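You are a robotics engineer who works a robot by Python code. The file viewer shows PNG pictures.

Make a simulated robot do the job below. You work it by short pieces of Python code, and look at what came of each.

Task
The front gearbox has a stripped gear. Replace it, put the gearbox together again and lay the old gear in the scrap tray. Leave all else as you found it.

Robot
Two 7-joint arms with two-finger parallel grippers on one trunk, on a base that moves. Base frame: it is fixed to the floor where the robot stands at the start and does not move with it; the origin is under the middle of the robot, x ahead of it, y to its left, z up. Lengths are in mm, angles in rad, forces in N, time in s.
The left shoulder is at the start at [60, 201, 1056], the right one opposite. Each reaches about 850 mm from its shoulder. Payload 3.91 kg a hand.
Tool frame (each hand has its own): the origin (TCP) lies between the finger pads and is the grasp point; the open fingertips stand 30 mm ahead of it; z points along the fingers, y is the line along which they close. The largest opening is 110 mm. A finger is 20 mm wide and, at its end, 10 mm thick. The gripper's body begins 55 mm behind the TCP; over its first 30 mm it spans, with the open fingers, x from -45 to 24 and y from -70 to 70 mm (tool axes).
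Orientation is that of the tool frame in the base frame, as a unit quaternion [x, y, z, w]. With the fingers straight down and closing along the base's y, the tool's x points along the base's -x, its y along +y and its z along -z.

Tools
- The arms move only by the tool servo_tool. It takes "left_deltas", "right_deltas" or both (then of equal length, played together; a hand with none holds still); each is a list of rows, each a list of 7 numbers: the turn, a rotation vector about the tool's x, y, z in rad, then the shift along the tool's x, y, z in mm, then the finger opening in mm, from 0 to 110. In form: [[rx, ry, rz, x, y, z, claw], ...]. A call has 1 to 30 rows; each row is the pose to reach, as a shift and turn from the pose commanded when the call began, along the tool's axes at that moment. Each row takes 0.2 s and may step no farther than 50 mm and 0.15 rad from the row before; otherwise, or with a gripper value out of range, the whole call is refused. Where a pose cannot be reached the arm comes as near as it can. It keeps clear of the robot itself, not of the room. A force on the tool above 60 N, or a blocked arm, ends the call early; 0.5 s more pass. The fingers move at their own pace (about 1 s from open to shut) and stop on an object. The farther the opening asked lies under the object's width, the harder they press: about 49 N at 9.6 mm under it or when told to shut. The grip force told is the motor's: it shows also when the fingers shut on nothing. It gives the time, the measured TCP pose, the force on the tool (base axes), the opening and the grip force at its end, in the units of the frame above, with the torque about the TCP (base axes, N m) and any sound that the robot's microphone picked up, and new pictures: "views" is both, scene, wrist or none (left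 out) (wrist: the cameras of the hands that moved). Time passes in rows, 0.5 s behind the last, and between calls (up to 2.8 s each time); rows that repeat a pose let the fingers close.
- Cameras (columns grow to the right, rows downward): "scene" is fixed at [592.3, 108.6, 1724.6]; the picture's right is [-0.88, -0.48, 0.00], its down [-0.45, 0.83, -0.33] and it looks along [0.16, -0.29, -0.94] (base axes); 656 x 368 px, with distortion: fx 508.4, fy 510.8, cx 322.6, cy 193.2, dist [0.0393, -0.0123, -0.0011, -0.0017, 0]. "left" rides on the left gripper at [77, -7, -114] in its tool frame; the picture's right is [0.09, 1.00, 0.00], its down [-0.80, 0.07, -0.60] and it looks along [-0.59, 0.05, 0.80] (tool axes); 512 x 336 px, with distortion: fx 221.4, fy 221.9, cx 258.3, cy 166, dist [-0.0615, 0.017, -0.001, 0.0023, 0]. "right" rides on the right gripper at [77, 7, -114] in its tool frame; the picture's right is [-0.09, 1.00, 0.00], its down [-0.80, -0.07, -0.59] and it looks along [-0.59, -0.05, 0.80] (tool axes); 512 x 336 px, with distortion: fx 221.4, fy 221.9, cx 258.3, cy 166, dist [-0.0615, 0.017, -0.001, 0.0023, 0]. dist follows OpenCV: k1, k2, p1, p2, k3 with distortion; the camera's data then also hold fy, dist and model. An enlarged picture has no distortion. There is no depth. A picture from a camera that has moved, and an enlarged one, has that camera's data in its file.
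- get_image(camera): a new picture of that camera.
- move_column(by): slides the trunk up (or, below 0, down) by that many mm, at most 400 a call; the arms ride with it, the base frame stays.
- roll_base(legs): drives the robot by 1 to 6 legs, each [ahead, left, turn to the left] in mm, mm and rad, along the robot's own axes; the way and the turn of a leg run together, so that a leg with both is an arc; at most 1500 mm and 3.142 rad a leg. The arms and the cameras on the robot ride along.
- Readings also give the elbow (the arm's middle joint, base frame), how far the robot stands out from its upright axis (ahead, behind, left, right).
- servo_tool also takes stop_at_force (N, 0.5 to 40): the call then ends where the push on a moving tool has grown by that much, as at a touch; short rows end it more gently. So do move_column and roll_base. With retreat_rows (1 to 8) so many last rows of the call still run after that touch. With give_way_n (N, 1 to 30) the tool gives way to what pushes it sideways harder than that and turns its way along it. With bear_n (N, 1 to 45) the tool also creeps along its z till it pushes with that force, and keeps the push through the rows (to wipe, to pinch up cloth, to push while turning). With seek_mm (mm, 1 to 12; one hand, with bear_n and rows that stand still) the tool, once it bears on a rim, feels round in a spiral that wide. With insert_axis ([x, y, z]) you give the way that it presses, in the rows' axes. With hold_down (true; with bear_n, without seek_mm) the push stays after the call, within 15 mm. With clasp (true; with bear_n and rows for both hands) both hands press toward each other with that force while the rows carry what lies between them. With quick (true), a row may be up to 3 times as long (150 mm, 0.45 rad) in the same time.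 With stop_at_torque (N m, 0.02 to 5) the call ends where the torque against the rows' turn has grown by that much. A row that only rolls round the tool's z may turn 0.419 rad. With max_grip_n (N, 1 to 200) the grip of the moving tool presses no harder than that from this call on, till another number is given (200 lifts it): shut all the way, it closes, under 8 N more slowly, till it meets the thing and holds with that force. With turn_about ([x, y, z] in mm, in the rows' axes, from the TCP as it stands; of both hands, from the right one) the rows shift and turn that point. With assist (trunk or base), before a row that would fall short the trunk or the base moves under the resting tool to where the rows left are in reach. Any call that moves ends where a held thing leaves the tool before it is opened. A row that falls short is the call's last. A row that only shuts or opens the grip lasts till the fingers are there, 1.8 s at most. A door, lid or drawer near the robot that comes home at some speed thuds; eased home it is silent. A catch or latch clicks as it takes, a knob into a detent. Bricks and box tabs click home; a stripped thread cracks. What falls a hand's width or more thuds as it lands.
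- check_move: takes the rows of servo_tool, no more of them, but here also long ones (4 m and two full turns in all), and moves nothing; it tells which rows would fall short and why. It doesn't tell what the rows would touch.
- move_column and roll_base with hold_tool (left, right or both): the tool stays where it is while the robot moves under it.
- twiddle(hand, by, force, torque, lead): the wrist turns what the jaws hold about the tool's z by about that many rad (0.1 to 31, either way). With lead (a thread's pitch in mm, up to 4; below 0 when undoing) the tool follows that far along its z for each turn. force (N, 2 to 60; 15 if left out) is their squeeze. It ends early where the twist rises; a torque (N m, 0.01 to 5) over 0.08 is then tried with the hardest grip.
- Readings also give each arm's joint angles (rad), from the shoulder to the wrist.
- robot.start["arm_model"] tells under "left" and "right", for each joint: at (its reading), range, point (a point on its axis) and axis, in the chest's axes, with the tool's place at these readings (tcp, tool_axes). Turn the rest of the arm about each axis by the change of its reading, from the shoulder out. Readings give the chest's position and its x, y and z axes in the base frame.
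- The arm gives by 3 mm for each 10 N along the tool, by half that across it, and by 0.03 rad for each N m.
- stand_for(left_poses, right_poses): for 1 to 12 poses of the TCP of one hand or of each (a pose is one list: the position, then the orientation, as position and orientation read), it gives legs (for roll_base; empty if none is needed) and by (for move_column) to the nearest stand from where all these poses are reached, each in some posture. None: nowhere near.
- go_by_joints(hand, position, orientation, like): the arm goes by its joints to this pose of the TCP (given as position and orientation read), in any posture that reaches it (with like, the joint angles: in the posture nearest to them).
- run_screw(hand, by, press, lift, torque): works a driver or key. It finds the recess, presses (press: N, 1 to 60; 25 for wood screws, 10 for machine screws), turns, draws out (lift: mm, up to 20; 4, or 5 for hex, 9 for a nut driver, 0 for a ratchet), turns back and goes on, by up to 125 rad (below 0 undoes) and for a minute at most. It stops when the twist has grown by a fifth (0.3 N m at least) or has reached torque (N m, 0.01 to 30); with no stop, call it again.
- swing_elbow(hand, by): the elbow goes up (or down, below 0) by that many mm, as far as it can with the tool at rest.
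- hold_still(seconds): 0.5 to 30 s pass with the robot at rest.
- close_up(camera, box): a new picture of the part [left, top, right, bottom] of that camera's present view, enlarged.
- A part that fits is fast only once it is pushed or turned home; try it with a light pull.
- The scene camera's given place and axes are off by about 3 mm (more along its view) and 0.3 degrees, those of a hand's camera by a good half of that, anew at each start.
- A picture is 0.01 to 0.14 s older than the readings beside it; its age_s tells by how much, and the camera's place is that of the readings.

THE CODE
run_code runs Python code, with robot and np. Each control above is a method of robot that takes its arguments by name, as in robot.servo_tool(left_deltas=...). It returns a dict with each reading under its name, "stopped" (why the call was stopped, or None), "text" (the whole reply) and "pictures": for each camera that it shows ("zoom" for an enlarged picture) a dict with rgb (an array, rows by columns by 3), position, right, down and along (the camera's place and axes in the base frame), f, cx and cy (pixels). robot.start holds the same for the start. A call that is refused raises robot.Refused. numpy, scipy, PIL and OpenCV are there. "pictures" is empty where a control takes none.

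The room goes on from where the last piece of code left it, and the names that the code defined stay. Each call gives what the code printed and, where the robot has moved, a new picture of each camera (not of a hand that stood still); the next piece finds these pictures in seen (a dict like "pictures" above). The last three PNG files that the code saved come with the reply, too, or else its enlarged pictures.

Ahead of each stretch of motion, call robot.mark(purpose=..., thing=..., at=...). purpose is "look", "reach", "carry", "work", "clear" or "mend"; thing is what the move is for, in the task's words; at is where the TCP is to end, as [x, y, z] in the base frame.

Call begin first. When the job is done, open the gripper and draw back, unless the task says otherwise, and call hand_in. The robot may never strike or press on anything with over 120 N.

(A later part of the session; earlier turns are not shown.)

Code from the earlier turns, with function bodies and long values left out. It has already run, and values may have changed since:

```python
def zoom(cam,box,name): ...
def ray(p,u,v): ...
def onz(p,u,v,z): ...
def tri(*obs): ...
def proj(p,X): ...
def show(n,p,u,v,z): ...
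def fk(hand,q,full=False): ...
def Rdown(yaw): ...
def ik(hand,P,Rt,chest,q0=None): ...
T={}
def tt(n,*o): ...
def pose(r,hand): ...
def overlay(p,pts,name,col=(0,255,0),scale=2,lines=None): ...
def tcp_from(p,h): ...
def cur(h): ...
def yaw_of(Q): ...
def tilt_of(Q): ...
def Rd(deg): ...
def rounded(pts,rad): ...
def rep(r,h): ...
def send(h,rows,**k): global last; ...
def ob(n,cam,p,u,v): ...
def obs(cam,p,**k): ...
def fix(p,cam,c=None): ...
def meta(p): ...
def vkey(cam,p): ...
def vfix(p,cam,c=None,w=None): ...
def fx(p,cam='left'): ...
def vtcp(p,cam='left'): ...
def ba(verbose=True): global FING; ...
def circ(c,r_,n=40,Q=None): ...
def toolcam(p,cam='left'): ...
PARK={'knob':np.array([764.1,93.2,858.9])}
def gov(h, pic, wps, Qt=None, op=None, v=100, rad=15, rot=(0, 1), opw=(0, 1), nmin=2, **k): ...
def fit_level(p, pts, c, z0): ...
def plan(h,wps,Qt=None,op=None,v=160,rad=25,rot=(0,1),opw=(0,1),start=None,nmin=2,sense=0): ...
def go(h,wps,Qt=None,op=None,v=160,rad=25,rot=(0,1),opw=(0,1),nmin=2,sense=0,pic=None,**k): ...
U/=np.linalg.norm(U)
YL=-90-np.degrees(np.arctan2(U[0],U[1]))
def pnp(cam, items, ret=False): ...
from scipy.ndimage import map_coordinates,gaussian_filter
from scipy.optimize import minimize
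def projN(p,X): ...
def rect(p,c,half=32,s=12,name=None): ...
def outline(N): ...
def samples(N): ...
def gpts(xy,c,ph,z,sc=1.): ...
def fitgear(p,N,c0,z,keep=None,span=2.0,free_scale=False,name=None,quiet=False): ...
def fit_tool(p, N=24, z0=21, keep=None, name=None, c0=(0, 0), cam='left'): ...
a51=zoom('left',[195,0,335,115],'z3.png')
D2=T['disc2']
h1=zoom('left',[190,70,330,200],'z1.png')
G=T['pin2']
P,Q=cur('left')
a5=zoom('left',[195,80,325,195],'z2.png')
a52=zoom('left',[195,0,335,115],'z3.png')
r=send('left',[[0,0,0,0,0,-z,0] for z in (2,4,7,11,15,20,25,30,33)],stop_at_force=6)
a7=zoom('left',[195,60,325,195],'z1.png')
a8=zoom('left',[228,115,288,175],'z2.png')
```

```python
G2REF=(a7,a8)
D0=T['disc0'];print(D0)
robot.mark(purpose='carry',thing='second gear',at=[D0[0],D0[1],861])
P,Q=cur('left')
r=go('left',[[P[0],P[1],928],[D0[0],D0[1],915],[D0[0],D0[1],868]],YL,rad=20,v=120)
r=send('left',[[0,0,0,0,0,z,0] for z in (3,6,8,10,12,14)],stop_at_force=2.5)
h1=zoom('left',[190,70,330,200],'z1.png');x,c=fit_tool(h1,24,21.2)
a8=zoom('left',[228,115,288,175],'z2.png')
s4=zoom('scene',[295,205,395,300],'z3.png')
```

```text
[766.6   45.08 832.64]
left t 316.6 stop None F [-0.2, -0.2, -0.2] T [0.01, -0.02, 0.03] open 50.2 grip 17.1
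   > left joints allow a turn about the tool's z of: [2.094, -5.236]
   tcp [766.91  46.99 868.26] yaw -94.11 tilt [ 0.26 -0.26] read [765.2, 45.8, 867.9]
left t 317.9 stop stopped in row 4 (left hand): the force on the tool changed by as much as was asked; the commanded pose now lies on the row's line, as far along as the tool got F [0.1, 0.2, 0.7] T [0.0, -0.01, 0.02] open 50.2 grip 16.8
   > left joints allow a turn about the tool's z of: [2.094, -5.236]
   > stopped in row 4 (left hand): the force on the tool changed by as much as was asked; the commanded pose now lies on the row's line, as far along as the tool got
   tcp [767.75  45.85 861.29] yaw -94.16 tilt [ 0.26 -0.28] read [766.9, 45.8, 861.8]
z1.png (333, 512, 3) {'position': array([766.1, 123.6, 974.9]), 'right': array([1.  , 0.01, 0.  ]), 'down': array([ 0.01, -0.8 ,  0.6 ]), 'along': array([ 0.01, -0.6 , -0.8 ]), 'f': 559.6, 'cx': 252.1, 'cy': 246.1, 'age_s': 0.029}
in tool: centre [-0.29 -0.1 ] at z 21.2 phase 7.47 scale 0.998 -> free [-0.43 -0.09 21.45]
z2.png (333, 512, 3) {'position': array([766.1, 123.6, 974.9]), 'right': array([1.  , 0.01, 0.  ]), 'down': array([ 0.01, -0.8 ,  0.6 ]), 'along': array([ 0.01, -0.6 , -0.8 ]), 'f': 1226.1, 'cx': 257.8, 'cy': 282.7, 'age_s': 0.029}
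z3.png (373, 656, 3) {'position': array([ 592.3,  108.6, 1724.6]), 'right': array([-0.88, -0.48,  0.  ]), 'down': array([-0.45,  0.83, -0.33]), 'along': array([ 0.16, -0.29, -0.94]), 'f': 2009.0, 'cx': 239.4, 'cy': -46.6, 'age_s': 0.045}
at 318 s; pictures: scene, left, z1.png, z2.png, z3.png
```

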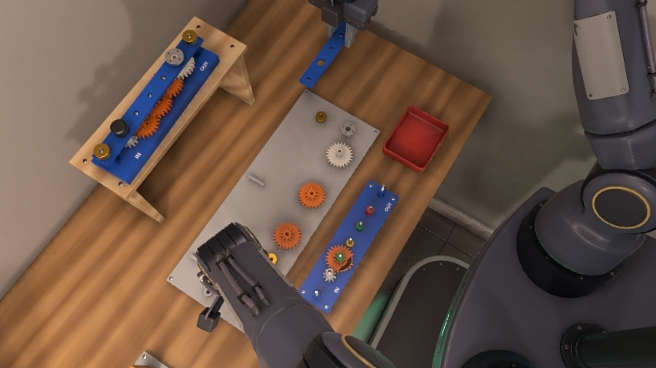

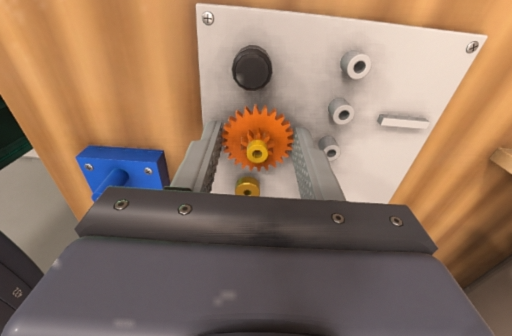

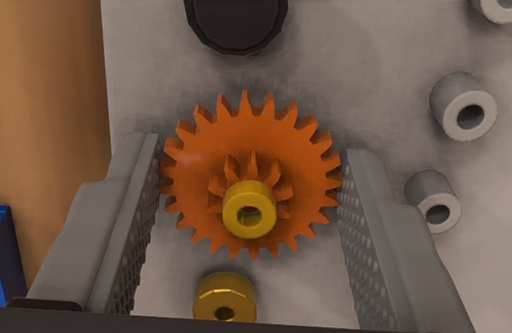

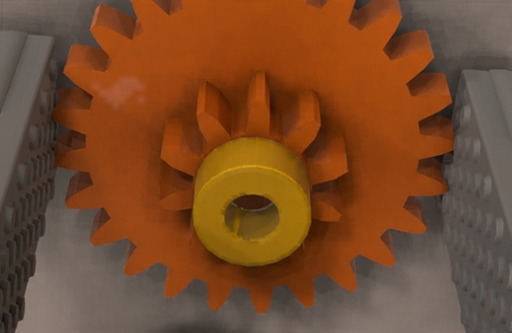

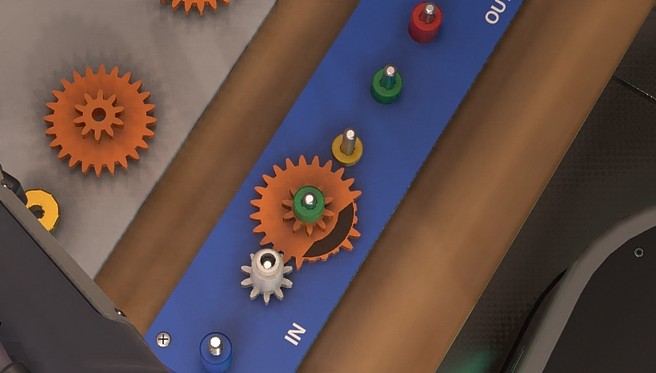

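```python
PARK['g2']=cur('left')[0]
robot.mark(purpose='clear',thing='second gear',at=[D0[0],D0[1],900])
r=send('left',[[0,0,0,0,0,0,62]])
G=T['pin1']
robot.mark(purpose='reach',thing='green spacer',at=[G[0],G[1],885])
P,Q=cur('left')
r=go('left',[[P[0],P[1],932],[G[0],G[1],935],[G[0],G[1],885.5]],YL,28,rad=22,opw=(0.25,0.7))
b5=zoom('left',[215,90,305,180],'z1.png');b6=zoom('left',[205,0,335,115],'z2.png');b7=zoom('left',[380,20,490,140],'z3.png')
```

```text
left t 318.7 stop None F [-0.1, -0.5, -0.2] T [0.03, 0.0, 0.02] open 62.3 grip 0.1
   > left joints allow a turn about the tool's z of: [2.094, -5.236]
   tcp [767.78  45.48 862.8 ] yaw -94.11 tilt [ 0.24 -0.22] read [767.3, 45.4, 861.9]
left t 321.3 stop None F [-0.8, -0.1, 0.5] T [-0.01, 0.01, 0.02] open 27.9 grip 0.0
   > left joints allow a turn about the tool's z of: [2.618, -5.061]
   tcp [650.24 -64.24 885.34] yaw -93.73 tilt [-0.19 -0.03] read [649.4, -63.0, 884.6]
z1.png (333, 512, 3) {'position': array([648.9,  13. , 999.3]), 'right': array([ 1.  ,  0.02, -0.  ]), 'down': array([ 0.02, -0.8 ,  0.6 ]), 'along': array([ 0.01, -0.59, -0.8 ]), 'f': 814.2, 'cx': 250.1, 'cy': 281.2, 'age_s': 0.039}
z2.png (333, 512, 3) {'position': array([648.9,  13. , 999.3]), 'right': array([ 1.  ,  0.02, -0.  ]), 'down': array([ 0.02, -0.8 ,  0.6 ]), 'along': array([ 0.01, -0.59, -0.8 ]), 'f': 613.5, 'cx': 223.5, 'cy': 474.0, 'age_s': 0.039}
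z3.png (333, 512, 3) {'position': array([648.9,  13. , 999.3]), 'right': array([ 1.  ,  0.02, -0.  ]), 'down': array([ 0.02, -0.8 ,  0.6 ]), 'along': array([ 0.01, -0.59, -0.8 ]), 'f': 582.5, 'cx': -225.6, 'cy': 401.8, 'age_s': 0.039}
at 321 s; pictures: scene, left, z1.png, z2.png, z3.png
```

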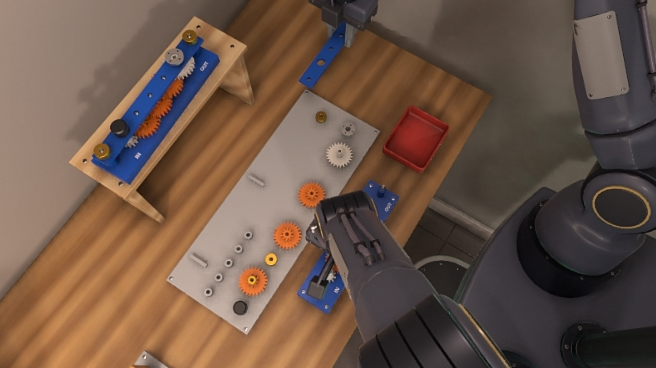

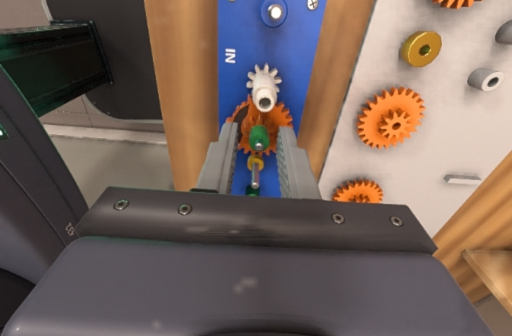

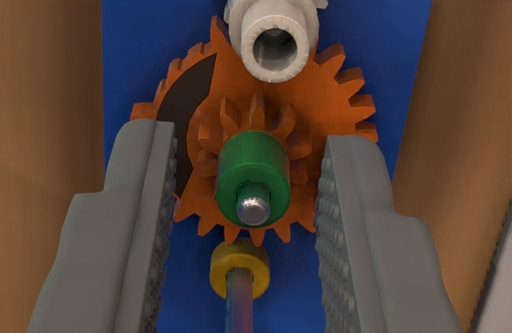

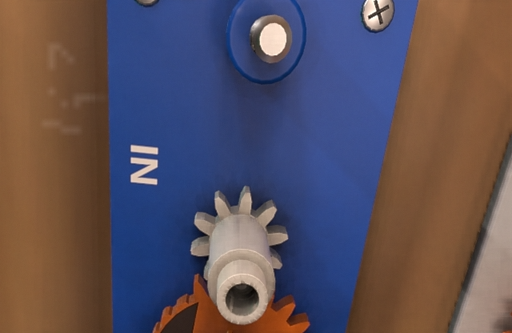

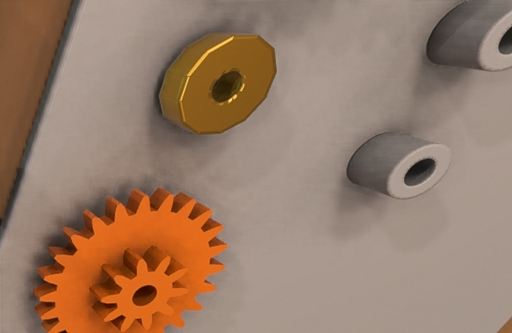

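```python
b8=zoom('left',[350,80,435,155],'z1.png')
P,Q=pnp('left',[(b5,'pin1',254,213),(b5,'spig',274,50),(b6,'studIN',273,40),(b6,'scrINf',378,13),(b7,'spare',145,295),(b7,'sock0',420,172)])
d=Q.inv().apply([T['pin1'][0],T['pin1'][1],866]-P);print('spacer top in tool',d)
T['pin0']=T['pin1']+34.25*U
xi=fitgear(fx(b6),10,T['pin0'],845,keep=lambda d:(d[:,1]>-3)&(np.linalg.norm(d,axis=1)>8),span=0.7,name='z2.png')
xi2=fitgear(fx(a52),10,T['pin0'],845,keep=lambda d:(np.linalg.norm(d,axis=1)>8)&(d[:,0]<6),span=2)
xs=fitgear(fx(b8),24,T['spare'],840.3,free_scale=True,name='z3.png');xsp=fitgear(fx(b8),10,T['spare'],847.1,free_scale=True)
print(T['pin0'],T['spare'])
```

```text
z1.png (333, 512, 3) {'position': array([648.9,  13. , 999.3]), 'right': array([ 1.  ,  0.02, -0.  ]), 'down': array([ 0.02, -0.8 ,  0.6 ]), 'along': array([ 0.01, -0.59, -0.8 ]), 'f': 948.2, 'cx': -333.0, 'cy': 380.0, 'age_s': 0.039}
pnp [ 0.42  0.4  -0.25  1.77  2.15 -0.47] res [-0.55  0.27  0.88  0.24 -0.22  0.25  0.72 -0.7  -0.97  0.44 -0.06 -0.65] 
  tcp [650.66 -63.84 885.09] yaw -93.76 [-0.31  0.07]
spacer top in tool [ 0.73  1.21 19.08]
gear 10 centre [654.02 -28.87] phase 10.09 scale [] score 10.08
gear 10 centre [655.25 -28.61] phase 9.95 scale [] score 10.27
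gear 24 centre [754.74 -56.3 ] phase 12.50 scale [1.] score 8.97
gear 10 centre [755.56 -56.85] phase 8.03 scale [1.] score 7.96
[654.2  -28.99 871.97] [755.55 -56.86 847.15]
at 321 s; pictures: z1.png, z2.png, z3.png
```

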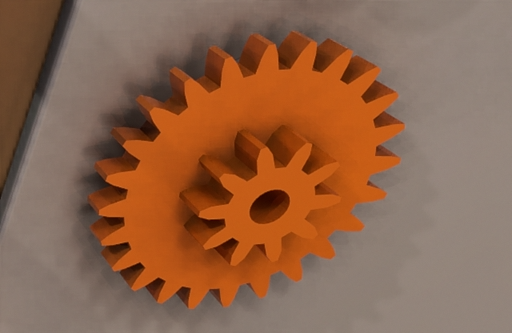

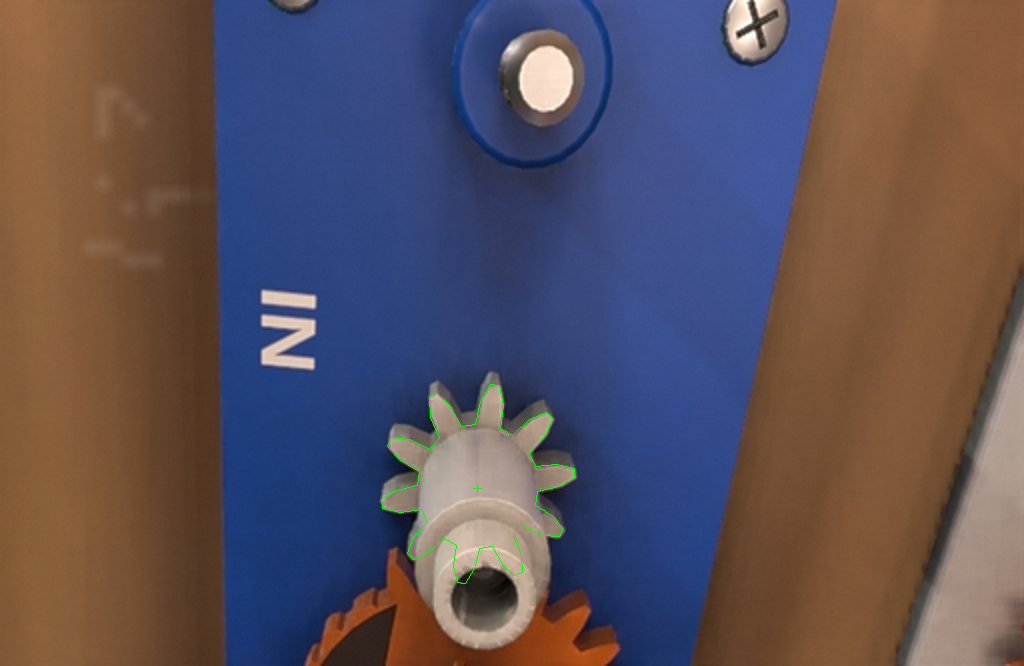

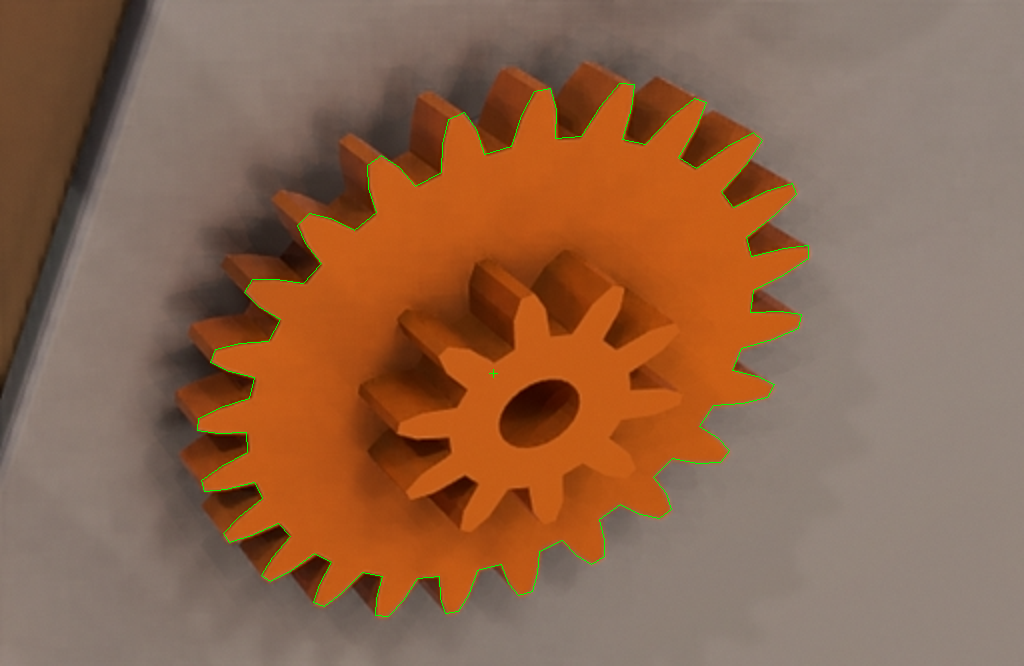

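```python
r=send('left',[[0,0,0,0.7,1.2,0,24],[0,0,0,0.7,1.2,0,0]],max_grip_n=12)
robot.mark(purpose='work',thing='green spacer',at=[G[0],G[1],910])
r=send('left',[[0,0,0,0,0,-z,0] for z in (2,5,9,14,19,24)],stop_at_force=5)
SP=T['spare']
robot.mark(purpose='carry',thing='green spacer',at=[SP[0],SP[1],880])
P,Q=cur('left')
r=go('left',[[P[0],P[1],922],[SP[0],SP[1],918],[SP[0],SP[1],893]],YL-6,rad=16)
c5=zoom('left',[215,85,305,175],'z1.png');c6=zoom('left',[232,105,282,160],'z2.png')
```

```text
left t 322.8 stop None F [-2.6, 0.7, -0.2] T [0.03, 0.05, -0.01] open 13.4 grip 13.0
   > left joints allow a turn about the tool's z of: [2.618, -5.061]
   tcp [652.43 -61.65 884.57] yaw -93.65 tilt [-0.5   0.01] read [651.6, -63.3, 884.9]
left t 324.4 stop None F [-0.3, 0.4, 0.3] T [-0.01, 0.01, 0.0] open 13.4 grip 12.3
   > left joints allow a turn about the tool's z of: [2.618, -5.061]
   tcp [653.31 -63.55 909.08] yaw -93.70 tilt [-0.27 -0.14] read [653.1, -62.5, 909.3]
left t 325.9 stop None F [-0.4, -0.2, -0.3] T [0.02, 0.03, -0.03] open 13.4 grip 12.5
   > left joints allow a turn about the tool's z of: [2.269, -5.061]
   tcp [755.98 -57.05 892.91] yaw -99.91 tilt [-0.16  0.23] read [754.5, -57.0, 891.7]
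z1.png (333, 512, 3) {'position': array([ 762.9,   19.4, 1007.2]), 'right': array([ 1.  , -0.09, -0.  ]), 'down': array([-0.07, -0.8 ,  0.59]), 'along': array([-0.05, -0.59, -0.81]), 'f': 812.6, 'cx': 250.0, 'cy': 299.6, 'age_s': 0.048}
z2.png (333, 512, 3) {'position': array([ 762.9,   19.4, 1007.2]), 'right': array([ 1.  , -0.09, -0.  ]), 'down': array([-0.07, -0.8 ,  0.59]), 'along': array([-0.05, -0.59, -0.81]), 'f': 1335.0, 'cx': 264.1, 'cy': 368.6, 'age_s': 0.048}
at 326 s; pictures: scene, left, z1.png, z2.png
```

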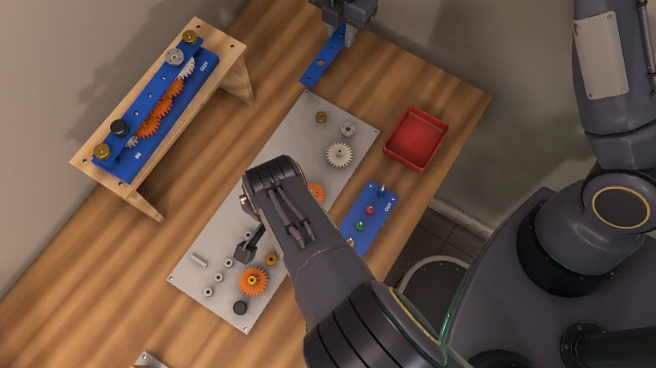

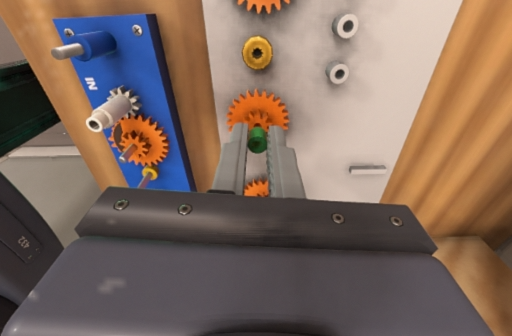

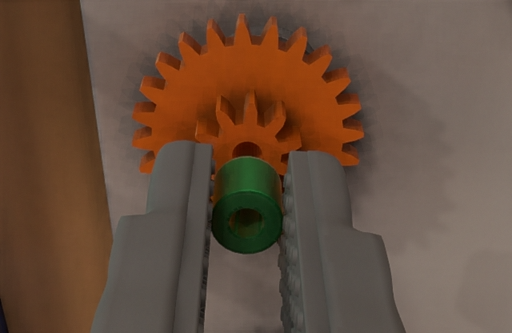

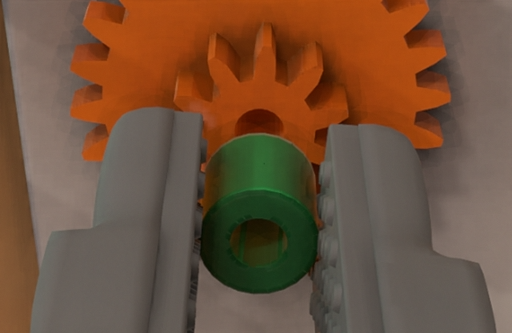

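```python
def on_tool(p,u,v,z,cam='left'):
    o,d=ray(toolcam(p,cam),u,v);return o+d*(z-o[2])/d[2]
def fitcirc(p,c0,r_,z,arc=(0,360),free_r=False,name=None):
    img=p['rgb'].astype(float);ims=np.stack([gaussian_filter(img[...,k],1.) for k in range(3)],-1)
    a=np.radians(np.linspace(arc[0],arc[1],90));e=np.c_[np.cos(a),np.sin(a),0*a]
    def sc(x):
        rr=x[2] if free_r else r_;c=np.r_[x[:2],z];A=projN(p,c+e*(rr+.2));B_=projN(p,c+e*(rr-.2))
        df=np.stack([map_coordinates(ims[...,k],A.T[::-1],order=1)-map_coordinates(ims[...,k],B_.T[::-1],order=1) for k in range(3)],-1)
        return -np.mean(np.sqrt(np.linalg.norm(df,axis=1)+2))
    g=np.arange(-1.5,1.51,.25);x=min([(c0[0]+i,c0[1]+j,r_) for i in g for j in g],key=sc);x=np.array(x)
    x=minimize(sc,x,method='Nelder-Mead',options=dict(initial_simplex=np.vstack([x,x+.15*np.eye(3)]))).x
    if name: overlay(p,[],name,lines=[circ(np.r_[x[:2],z],x[2] if free_r else r_)],scale=2)
    return x if free_r else x[:2]
tq=toolcam(c6)
for z in(18.5,19.5): print('spacer top',z,on_tool(c6,260,243,z),fitcirc(tq,(0,0),7,z,free_r=True),'bottom',fitcirc(tq,(0,0),7,z+14,arc=(-70,70)))
x,c=fit_tool(c5,24,53.5,keep=lambda d:d[:,0]>-3,name='z1.png')
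x,c=fit_tool(c6,10,45.5,keep=lambda d:d[:,0]>2,name='z2.png')
print(fitcirc(toolcam(G2REF[1]),(0,0),7,21.3-15,free_r=True,name='z3.png'))
```

```text
spacer top 18.5 [-0.78  0.22 18.5 ] [-0.75  0.03  6.91] bottom [-0.81 -0.04]
spacer top 19.5 [-1.37  0.27 19.5 ] [-1.35  0.08  6.96] bottom [-1.31  0.1 ]
in tool: centre [-0.09 -0.07] at z 53.5 phase 7.65 scale 1.009 -> free [ 0.58 -0.12 52.06]
in tool: centre [-0.1  -0.12] at z 45.5 phase 0.39 scale 1.006 -> free [ 0.38 -0.16 44.53]
[ 0.01 -0.13  6.98]
at 326 s; pictures: z1.png, z2.png, z3.png
```

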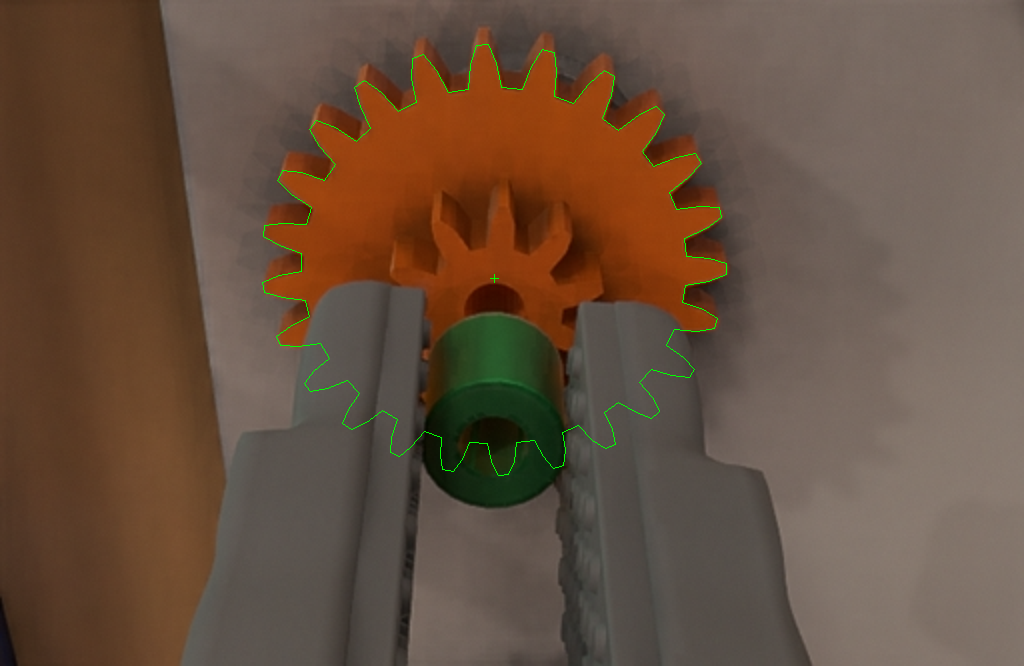

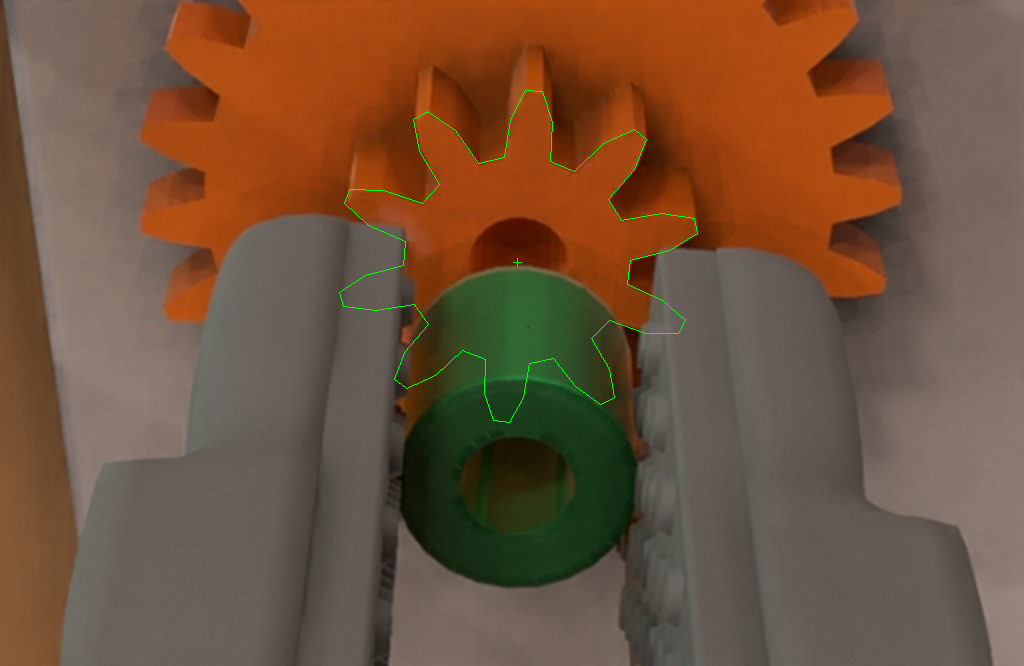

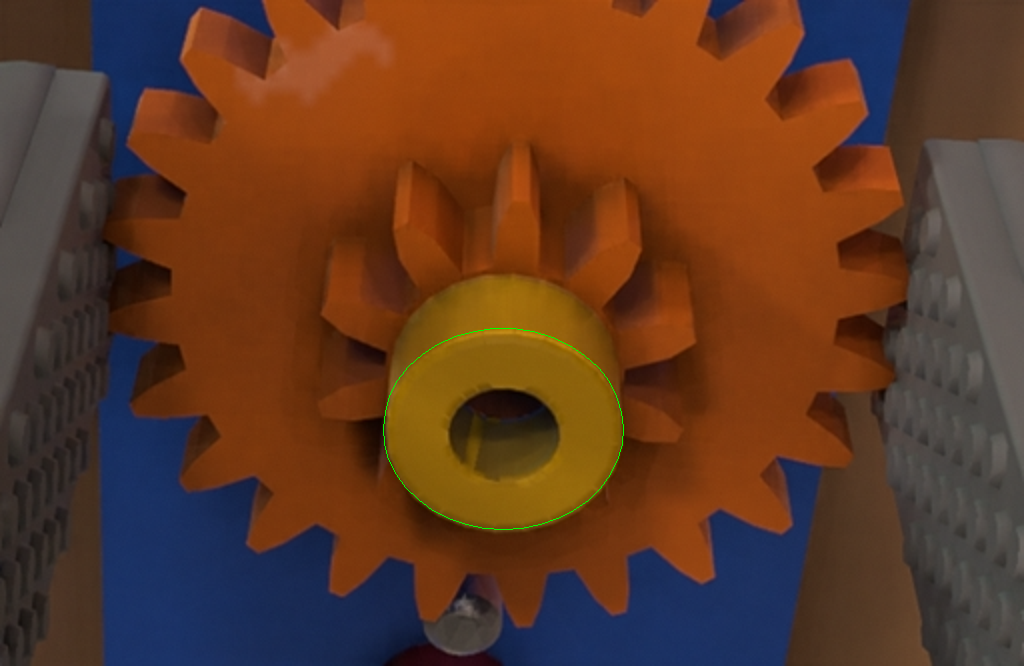

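```python
r=send('left',[[0,0,0,1.3*min(1,z/6),-0.2,z,0] for z in (3,6,8.5,10.5,11.7,12.7,13.7,14.7)],stop_at_force=2)
c7=zoom('left',[225,95,295,170],'z1.png');tq=toolcam(c7)
print('spacer',fitcirc(tq,(-0.9,0),7,18.7),fitcirc(tq,(-0.9,0),7,32.7,arc=(-70,70)))
x,c=fit_tool(c7,24,40.7,keep=lambda d:d[:,0]>2)
x,c=fit_tool(c7,10,32.7,keep=lambda d:(d[:,0]>4)&(np.linalg.norm(d,axis=1)>7.6),name='z2.png')
```

```text
left t 328.2 stop stopped in row 8 (left hand): the force on the tool changed by as much as was asked; the commanded pose now lies on the row's line, as far along as the tool got F [-0.1, -0.3, -0.2] T [0.0, 0.0, -0.02] open 13.4 grip 12.4
   > left joints allow a turn about the tool's z of: [2.269, -5.061]
   > stopped in row 8 (left hand): the force on the tool changed by as much as was asked; the commanded pose now lies on the row's line, as far along as the tool got
   tcp [755.46 -56.24 879.85] yaw -99.90 tilt [-0.02  0.19] read [753.9, -57.3, 879.1]
z1.png (333, 512, 3) {'position': array([762.1,  20.3, 994.1]), 'right': array([ 1.  , -0.09, -0.  ]), 'down': array([-0.07, -0.8 ,  0.59]), 'along': array([-0.05, -0.59, -0.81]), 'f': 978.0, 'cx': 248.8, 'cy': 314.9, 'age_s': 0.026}
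spacer [-0.85  0.07] [-1.14 -0.19]
in tool: centre [-1.37  0.92] at z 40.7 phase 7.66 scale 1.009 -> free [-0.67  0.86 39.33]
in tool: centre [0.27 0.26] at z 32.7 phase 3.16 scale 1.017 -> free [ 1.56  0.16 30.29]
at 328 s; pictures: scene, left, z1.png, z2.png
```

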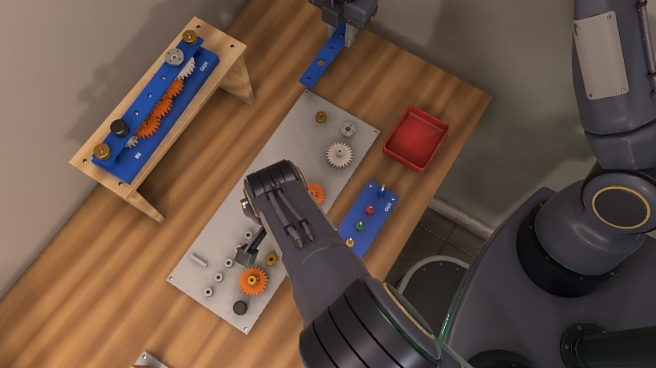

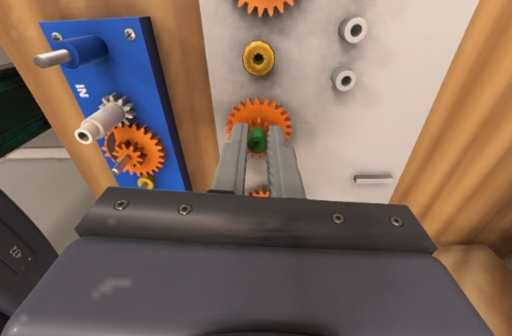

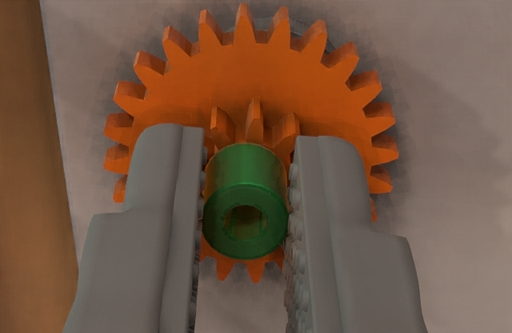

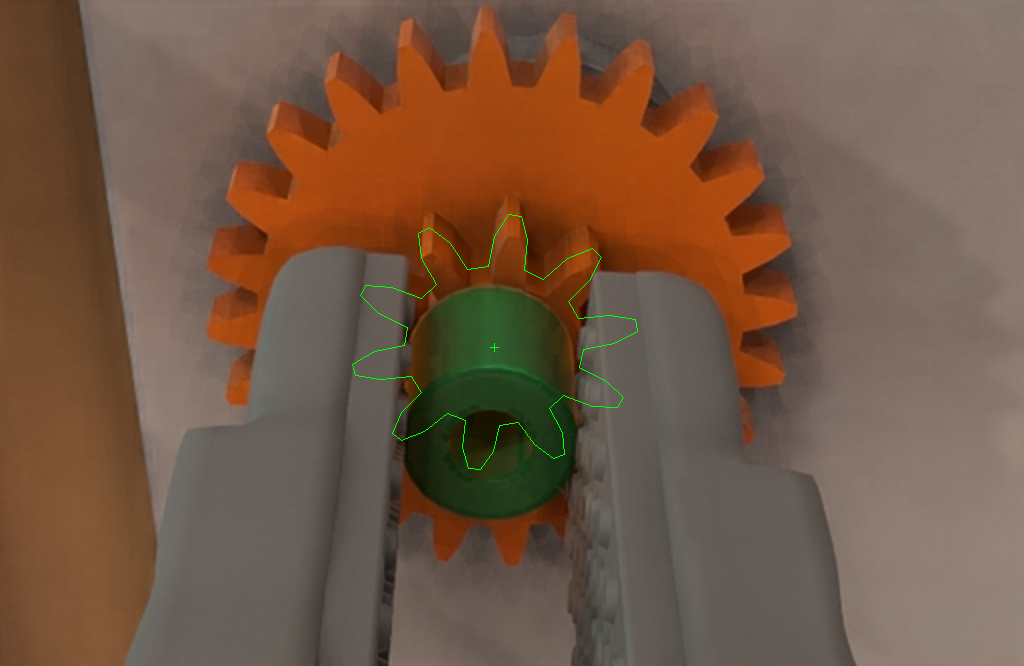

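```python
r=send('left',[[0,0,0,-0.4,0.85,-0.2,0]])
c7=zoom('left',[225,95,295,170],'z1.png');tq=toolcam(c7)
print('spacer',fitcirc(tq,(-0.9,0),7,18.7))
x,c=fit_tool(c7,24,40.7,keep=lambda d:(d[:,0]>2)|((d[:,0]<-15)&(np.abs(d[:,1])<6)),name='z2.png')
```

```text
left t 328.6 stop None F [0.2, 0.1, 0.2] T [-0.04, 0.0, -0.01] open 13.4 grip 12.4
   > left joints allow a turn about the tool's z of: [2.269, -5.061]
   tcp [755.77 -56.02 880.04] yaw -99.90 tilt [-0.02  0.2 ] read [754.2, -57.1, 879.4]
z1.png (333, 512, 3) {'position': array([762.4,  20.5, 994.3]), 'right': array([ 1.  , -0.09, -0.  ]), 'down': array([-0.07, -0.8 ,  0.59]), 'along': array([-0.05, -0.59, -0.81]), 'f': 978.0, 'cx': 248.8, 'cy': 314.9, 'age_s': 0.036}
spacer [-0.85  0.06]
in tool: centre [-1.48  0.7 ] at z 40.7 phase 7.59 scale 1.008 -> free [-0.86  0.65 39.5 ]
at 329 s; pictures: scene, z1.png, z2.png
```

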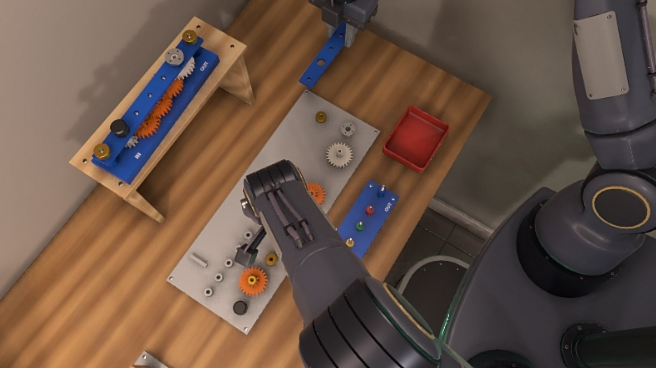

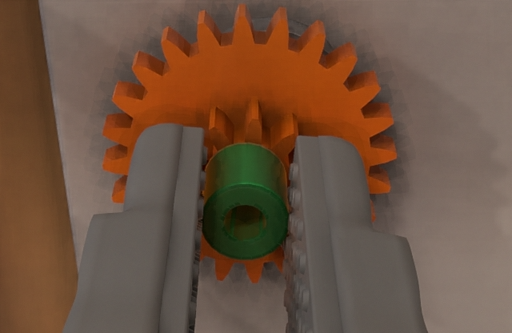

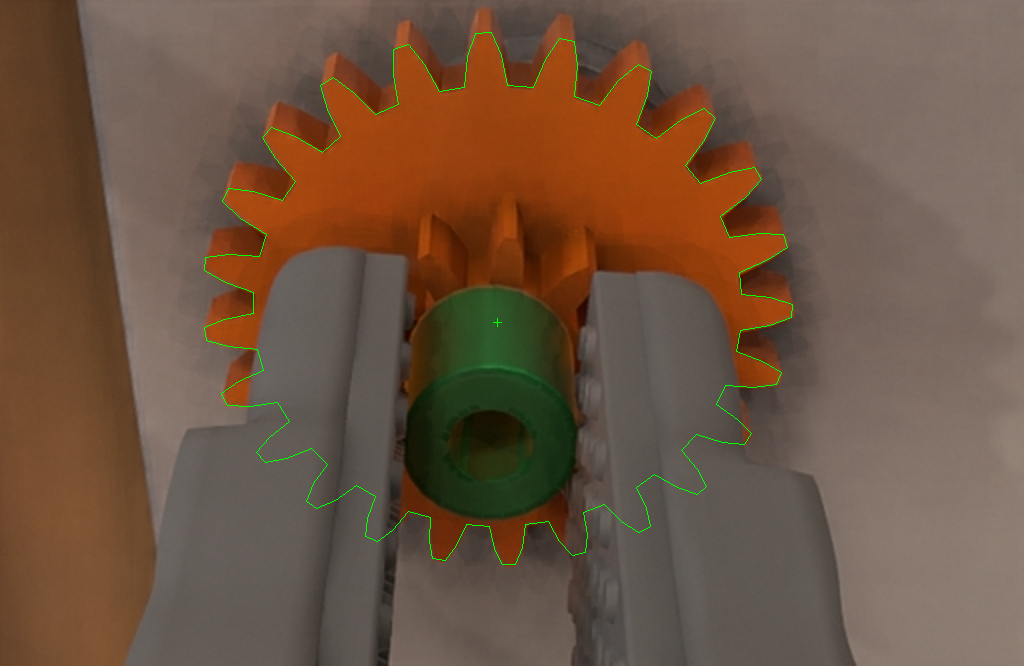

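```python
r=send('left',[[0,0,0,-0.7,0.6,0,0]])
c7=zoom('left',[225,95,295,170],'z1.png');tq=toolcam(c7)
print('spacer',fitcirc(tq,(-0.9,0),7,18.7))
x,c=fit_tool(c7,24,40.7,keep=lambda d:(d[:,0]>2)|((d[:,0]<-15)&(np.abs(d[:,1])<6)))
```

```text
left t 329.3 stop None F [0.5, -0.4, 0.0] T [0.0, 0.02, 0.01] open 13.4 grip 12.4
   > left joints allow a turn about the tool's z of: [2.269, -5.061]
   tcp [757.32 -55.98 879.42] yaw -99.87 tilt [-0.11  0.22] read [756.0, -57.4, 881.1]
z1.png (333, 512, 3) {'position': array([764.1,  20.5, 993.7]), 'right': array([ 1.  , -0.09, -0.  ]), 'down': array([-0.07, -0.8 ,  0.59]), 'along': array([-0.05, -0.59, -0.81]), 'f': 978.0, 'cx': 248.8, 'cy': 314.9, 'age_s': 0.021}
spacer [-0.85  0.07]
in tool: centre [-0.19 -0.89] at z 40.7 phase 7.61 scale 1.009 -> free [ 0.5  -0.93 39.33]
at 329 s; pictures: scene, z1.png
```

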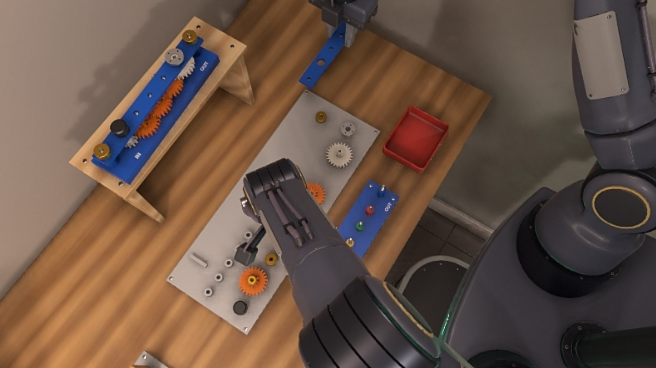

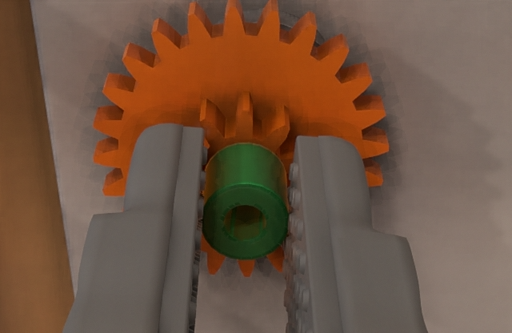

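```python
r=send('left',[[0,0,0,0.6,-0.85,0,0]]*3)
c7=zoom('left',[225,95,295,170],'z1.png');tq=toolcam(c7)
print('spacer',fitcirc(tq,(-0.9,0),7,18.7))
x,c=fit_tool(c7,24,40.7,keep=lambda d:(d[:,0]>2)|((d[:,0]<-15)&(np.abs(d[:,1])<6)))
```

```text
left t 330.0 stop None F [-1.3, 0.0, -0.2] T [0.02, -0.01, 0.0] open 13.4 grip 12.6
   > left joints allow a turn about the tool's z of: [2.269, -5.061]
   tcp [757.22 -55.97 879.52] yaw -99.87 tilt [-0.11  0.22] read [755.9, -57.4, 881.1]
z1.png (333, 512, 3) {'position': array([764. ,  20.5, 993.8]), 'right': array([ 1.  , -0.09, -0.  ]), 'down': array([-0.07, -0.8 ,  0.59]), 'along': array([-0.05, -0.59, -0.81]), 'f': 978.0, 'cx': 248.8, 'cy': 314.9, 'age_s': 0.022}
spacer [-0.86  0.07]
in tool: centre [-0.19 -0.84] at z 40.7 phase 7.61 scale 1.009 -> free [ 0.48 -0.89 39.38]
at 330 s; pictures: scene, z1.png
```

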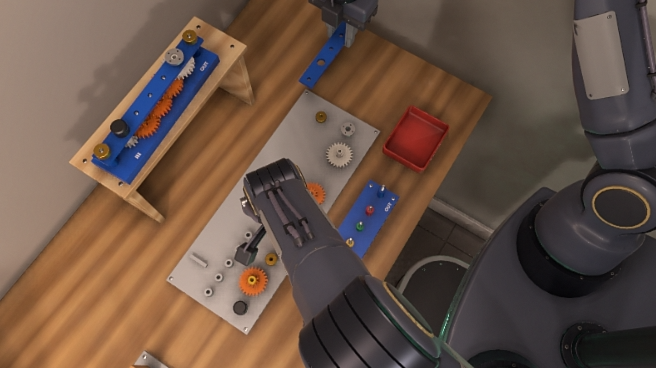

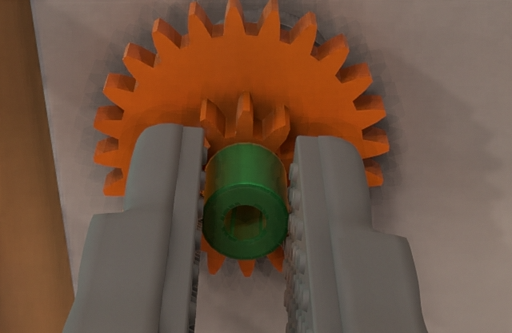

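```python
r=send('left',[[0,0,0,0,0,-3,0],[0,0,0,0,0,0,0]])
c7=zoom('left',[225,95,295,170],'z1.png');tq=toolcam(c7)
print('spacer',fitcirc(tq,(-0.9,0),7,18.7))
x,c=fit_tool(c7,24,40.7,keep=lambda d:(d[:,0]>2)|((d[:,0]<-15)&(np.abs(d[:,1])<6)))
```

```text
left t 330.7 stop None F [-0.6, 0.6, -0.2] T [-0.02, -0.01, -0.02] open 13.4 grip 12.6
   > left joints allow a turn about the tool's z of: [2.269, -5.061]
   tcp [755.46 -56.2  879.9 ] yaw -99.99 tilt [-0.07  0.3 ] read [754.8, -57.7, 880.6]
z1.png (333, 512, 3) {'position': array([762.3,  20.1, 994.3]), 'right': array([ 1.  , -0.09, -0.  ]), 'down': array([-0.07, -0.8 ,  0.59]), 'along': array([-0.05, -0.59, -0.81]), 'f': 978.0, 'cx': 248.8, 'cy': 314.9, 'age_s': 0.024}
spacer [-0.85  0.07]
in tool: centre [ 0.27 -0.03] at z 40.7 phase 7.60 scale 1.008 -> free [ 0.9  -0.08 39.46]
at 331 s; pictures: scene, z1.png
```

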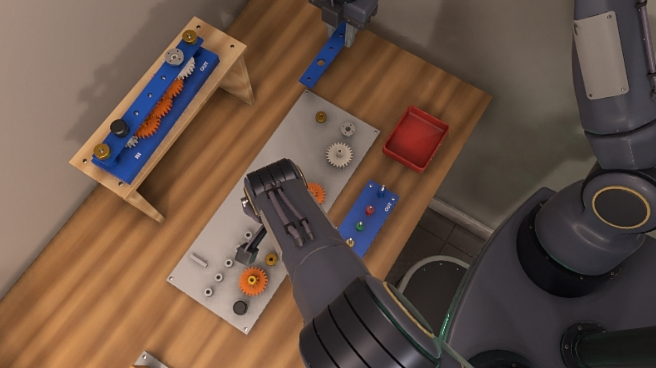

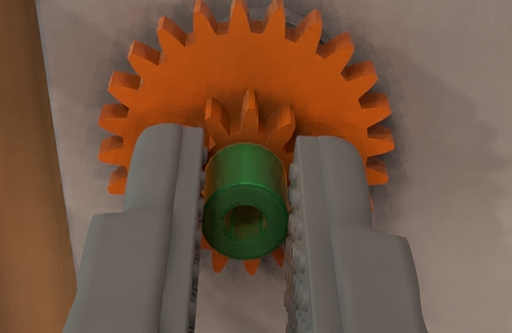

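```python
r=send('left',[[0,0,0,1.2,0,0,0]]*2)
c7=zoom('left',[225,95,295,170],'z1.png');tq=toolcam(c7)
print('spacer',fitcirc(tq,(-0.9,0),7,18.7))
x,c=fit_tool(c7,24,40.7,keep=lambda d:(d[:,0]>2)|((d[:,0]<-15)&(np.abs(d[:,1])<6)))
```

```text
left t 331.4 stop None F [-0.5, 0.3, 0.7] T [0.01, 0.01, 0.0] open 13.4 grip 12.8
   > left joints allow a turn about the tool's z of: [2.269, -5.061]
   tcp [756.87 -55.71 879.2 ] yaw -99.87 tilt [-0.09  0.15] read [754.5, -56.1, 879.8]
z1.png (333, 512, 3) {'position': array([763.6,  20.9, 993.4]), 'right': array([ 1.  , -0.08, -0.  ]), 'down': array([-0.07, -0.8 ,  0.59]), 'along': array([-0.05, -0.59, -0.81]), 'f': 978.0, 'cx': 248.8, 'cy': 314.9, 'age_s': 0.025}
spacer [-0.84  0.06]
in tool: centre [-1.13 -0.3 ] at z 40.7 phase 7.61 scale 1.008 -> free [-0.47 -0.35 39.41]
at 331 s; pictures: scene, z1.png
```

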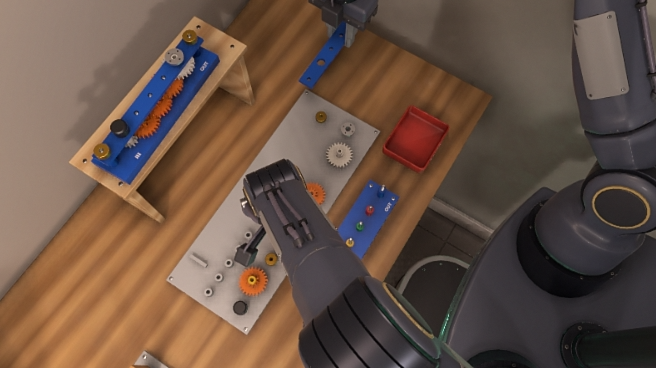

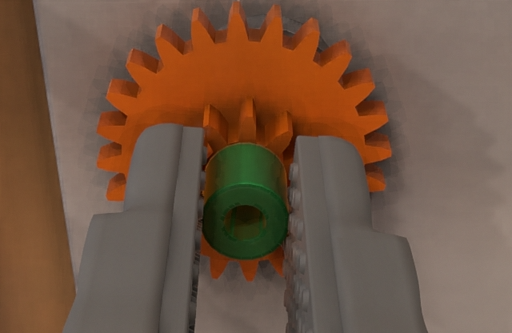

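```python
robot.mark(purpose='clear',thing='green spacer',at=[SP[0],SP[1],915])
r=send('left',[[0,0,0,0,0,0,34]])
c8=zoom('left',[225,95,295,170],'z1.png');tq=toolcam(c8)
print('spacer',fitcirc(tq,(-0.9,0),7,18.7));x,c=fit_tool(c8,24,40.7,keep=lambda d:(d[:,0]>5)|((d[:,0]<-15)&(np.abs(d[:,1])<12)))
G=T['pin1']
robot.mark(purpose='reach',thing='stripped gear',at=[G[0],G[1],876])
P,Q=cur('left')
r=go('left',[[P[0],P[1],922],[G[0],G[1],925],[G[0],G[1],878]],YL,34,rad=18,rot=(0.2,0.8))
d5=zoom('left',[215,85,305,180],'z2.png')
x,c=fit_tool(d5,10,25.5,name='z3.png')
```

```text
left t 332.2 stop None F [-0.5, -0.2, 0.1] T [-0.01, 0.02, 0.01] open 34.1 grip 0.1
   > left joints allow a turn about the tool's z of: [2.269, -5.061]
   tcp [756.04 -55.57 879.27] yaw -100.22 tilt [-0.07  0.1 ] read [754.2, -56.1, 879.6]
z1.png (333, 512, 3) {'position': array([763.2,  21.1, 993.4]), 'right': array([ 1.  , -0.09, -0.  ]), 'down': array([-0.07, -0.8 ,  0.59]), 'along': array([-0.06, -0.59, -0.8 ]), 'f': 978.0, 'cx': 248.8, 'cy': 314.9, 'age_s': 0.027}
spacer [-0.9   0.18]
in tool: centre [-1.09 -0.06] at z 40.7 phase 7.32 scale 1.009 -> free [-0.37 -0.11 39.3 ]
left t 334.3 stop None F [0.0, 0.3, 0.6] T [-0.02, 0.0, -0.01] open 34.1 grip 0.1
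   > left joints allow a turn about the tool's z of: [2.618, -5.061]
   tcp [651.59 -63.78 877.99] yaw -94.10 tilt [0.14 0.16] read [650.3, -64.2, 877.1]
z2.png (333, 512, 3) {'position': array([650.1,  13.1, 992.2]), 'right': array([1.  , 0.02, 0.  ]), 'down': array([ 0.01, -0.81,  0.59]), 'along': array([ 0.01, -0.59, -0.81]), 'f': 770.2, 'cx': 250.3, 'cy': 283.9, 'age_s': 0.047}
in tool: centre [1.45 0.18] at z 25.5 phase 35.91 scale 1.001 -> free [ 1.54  0.17 25.33]
at 334 s; pictures: scene, left, z1.png, z2.png, z3.png
```

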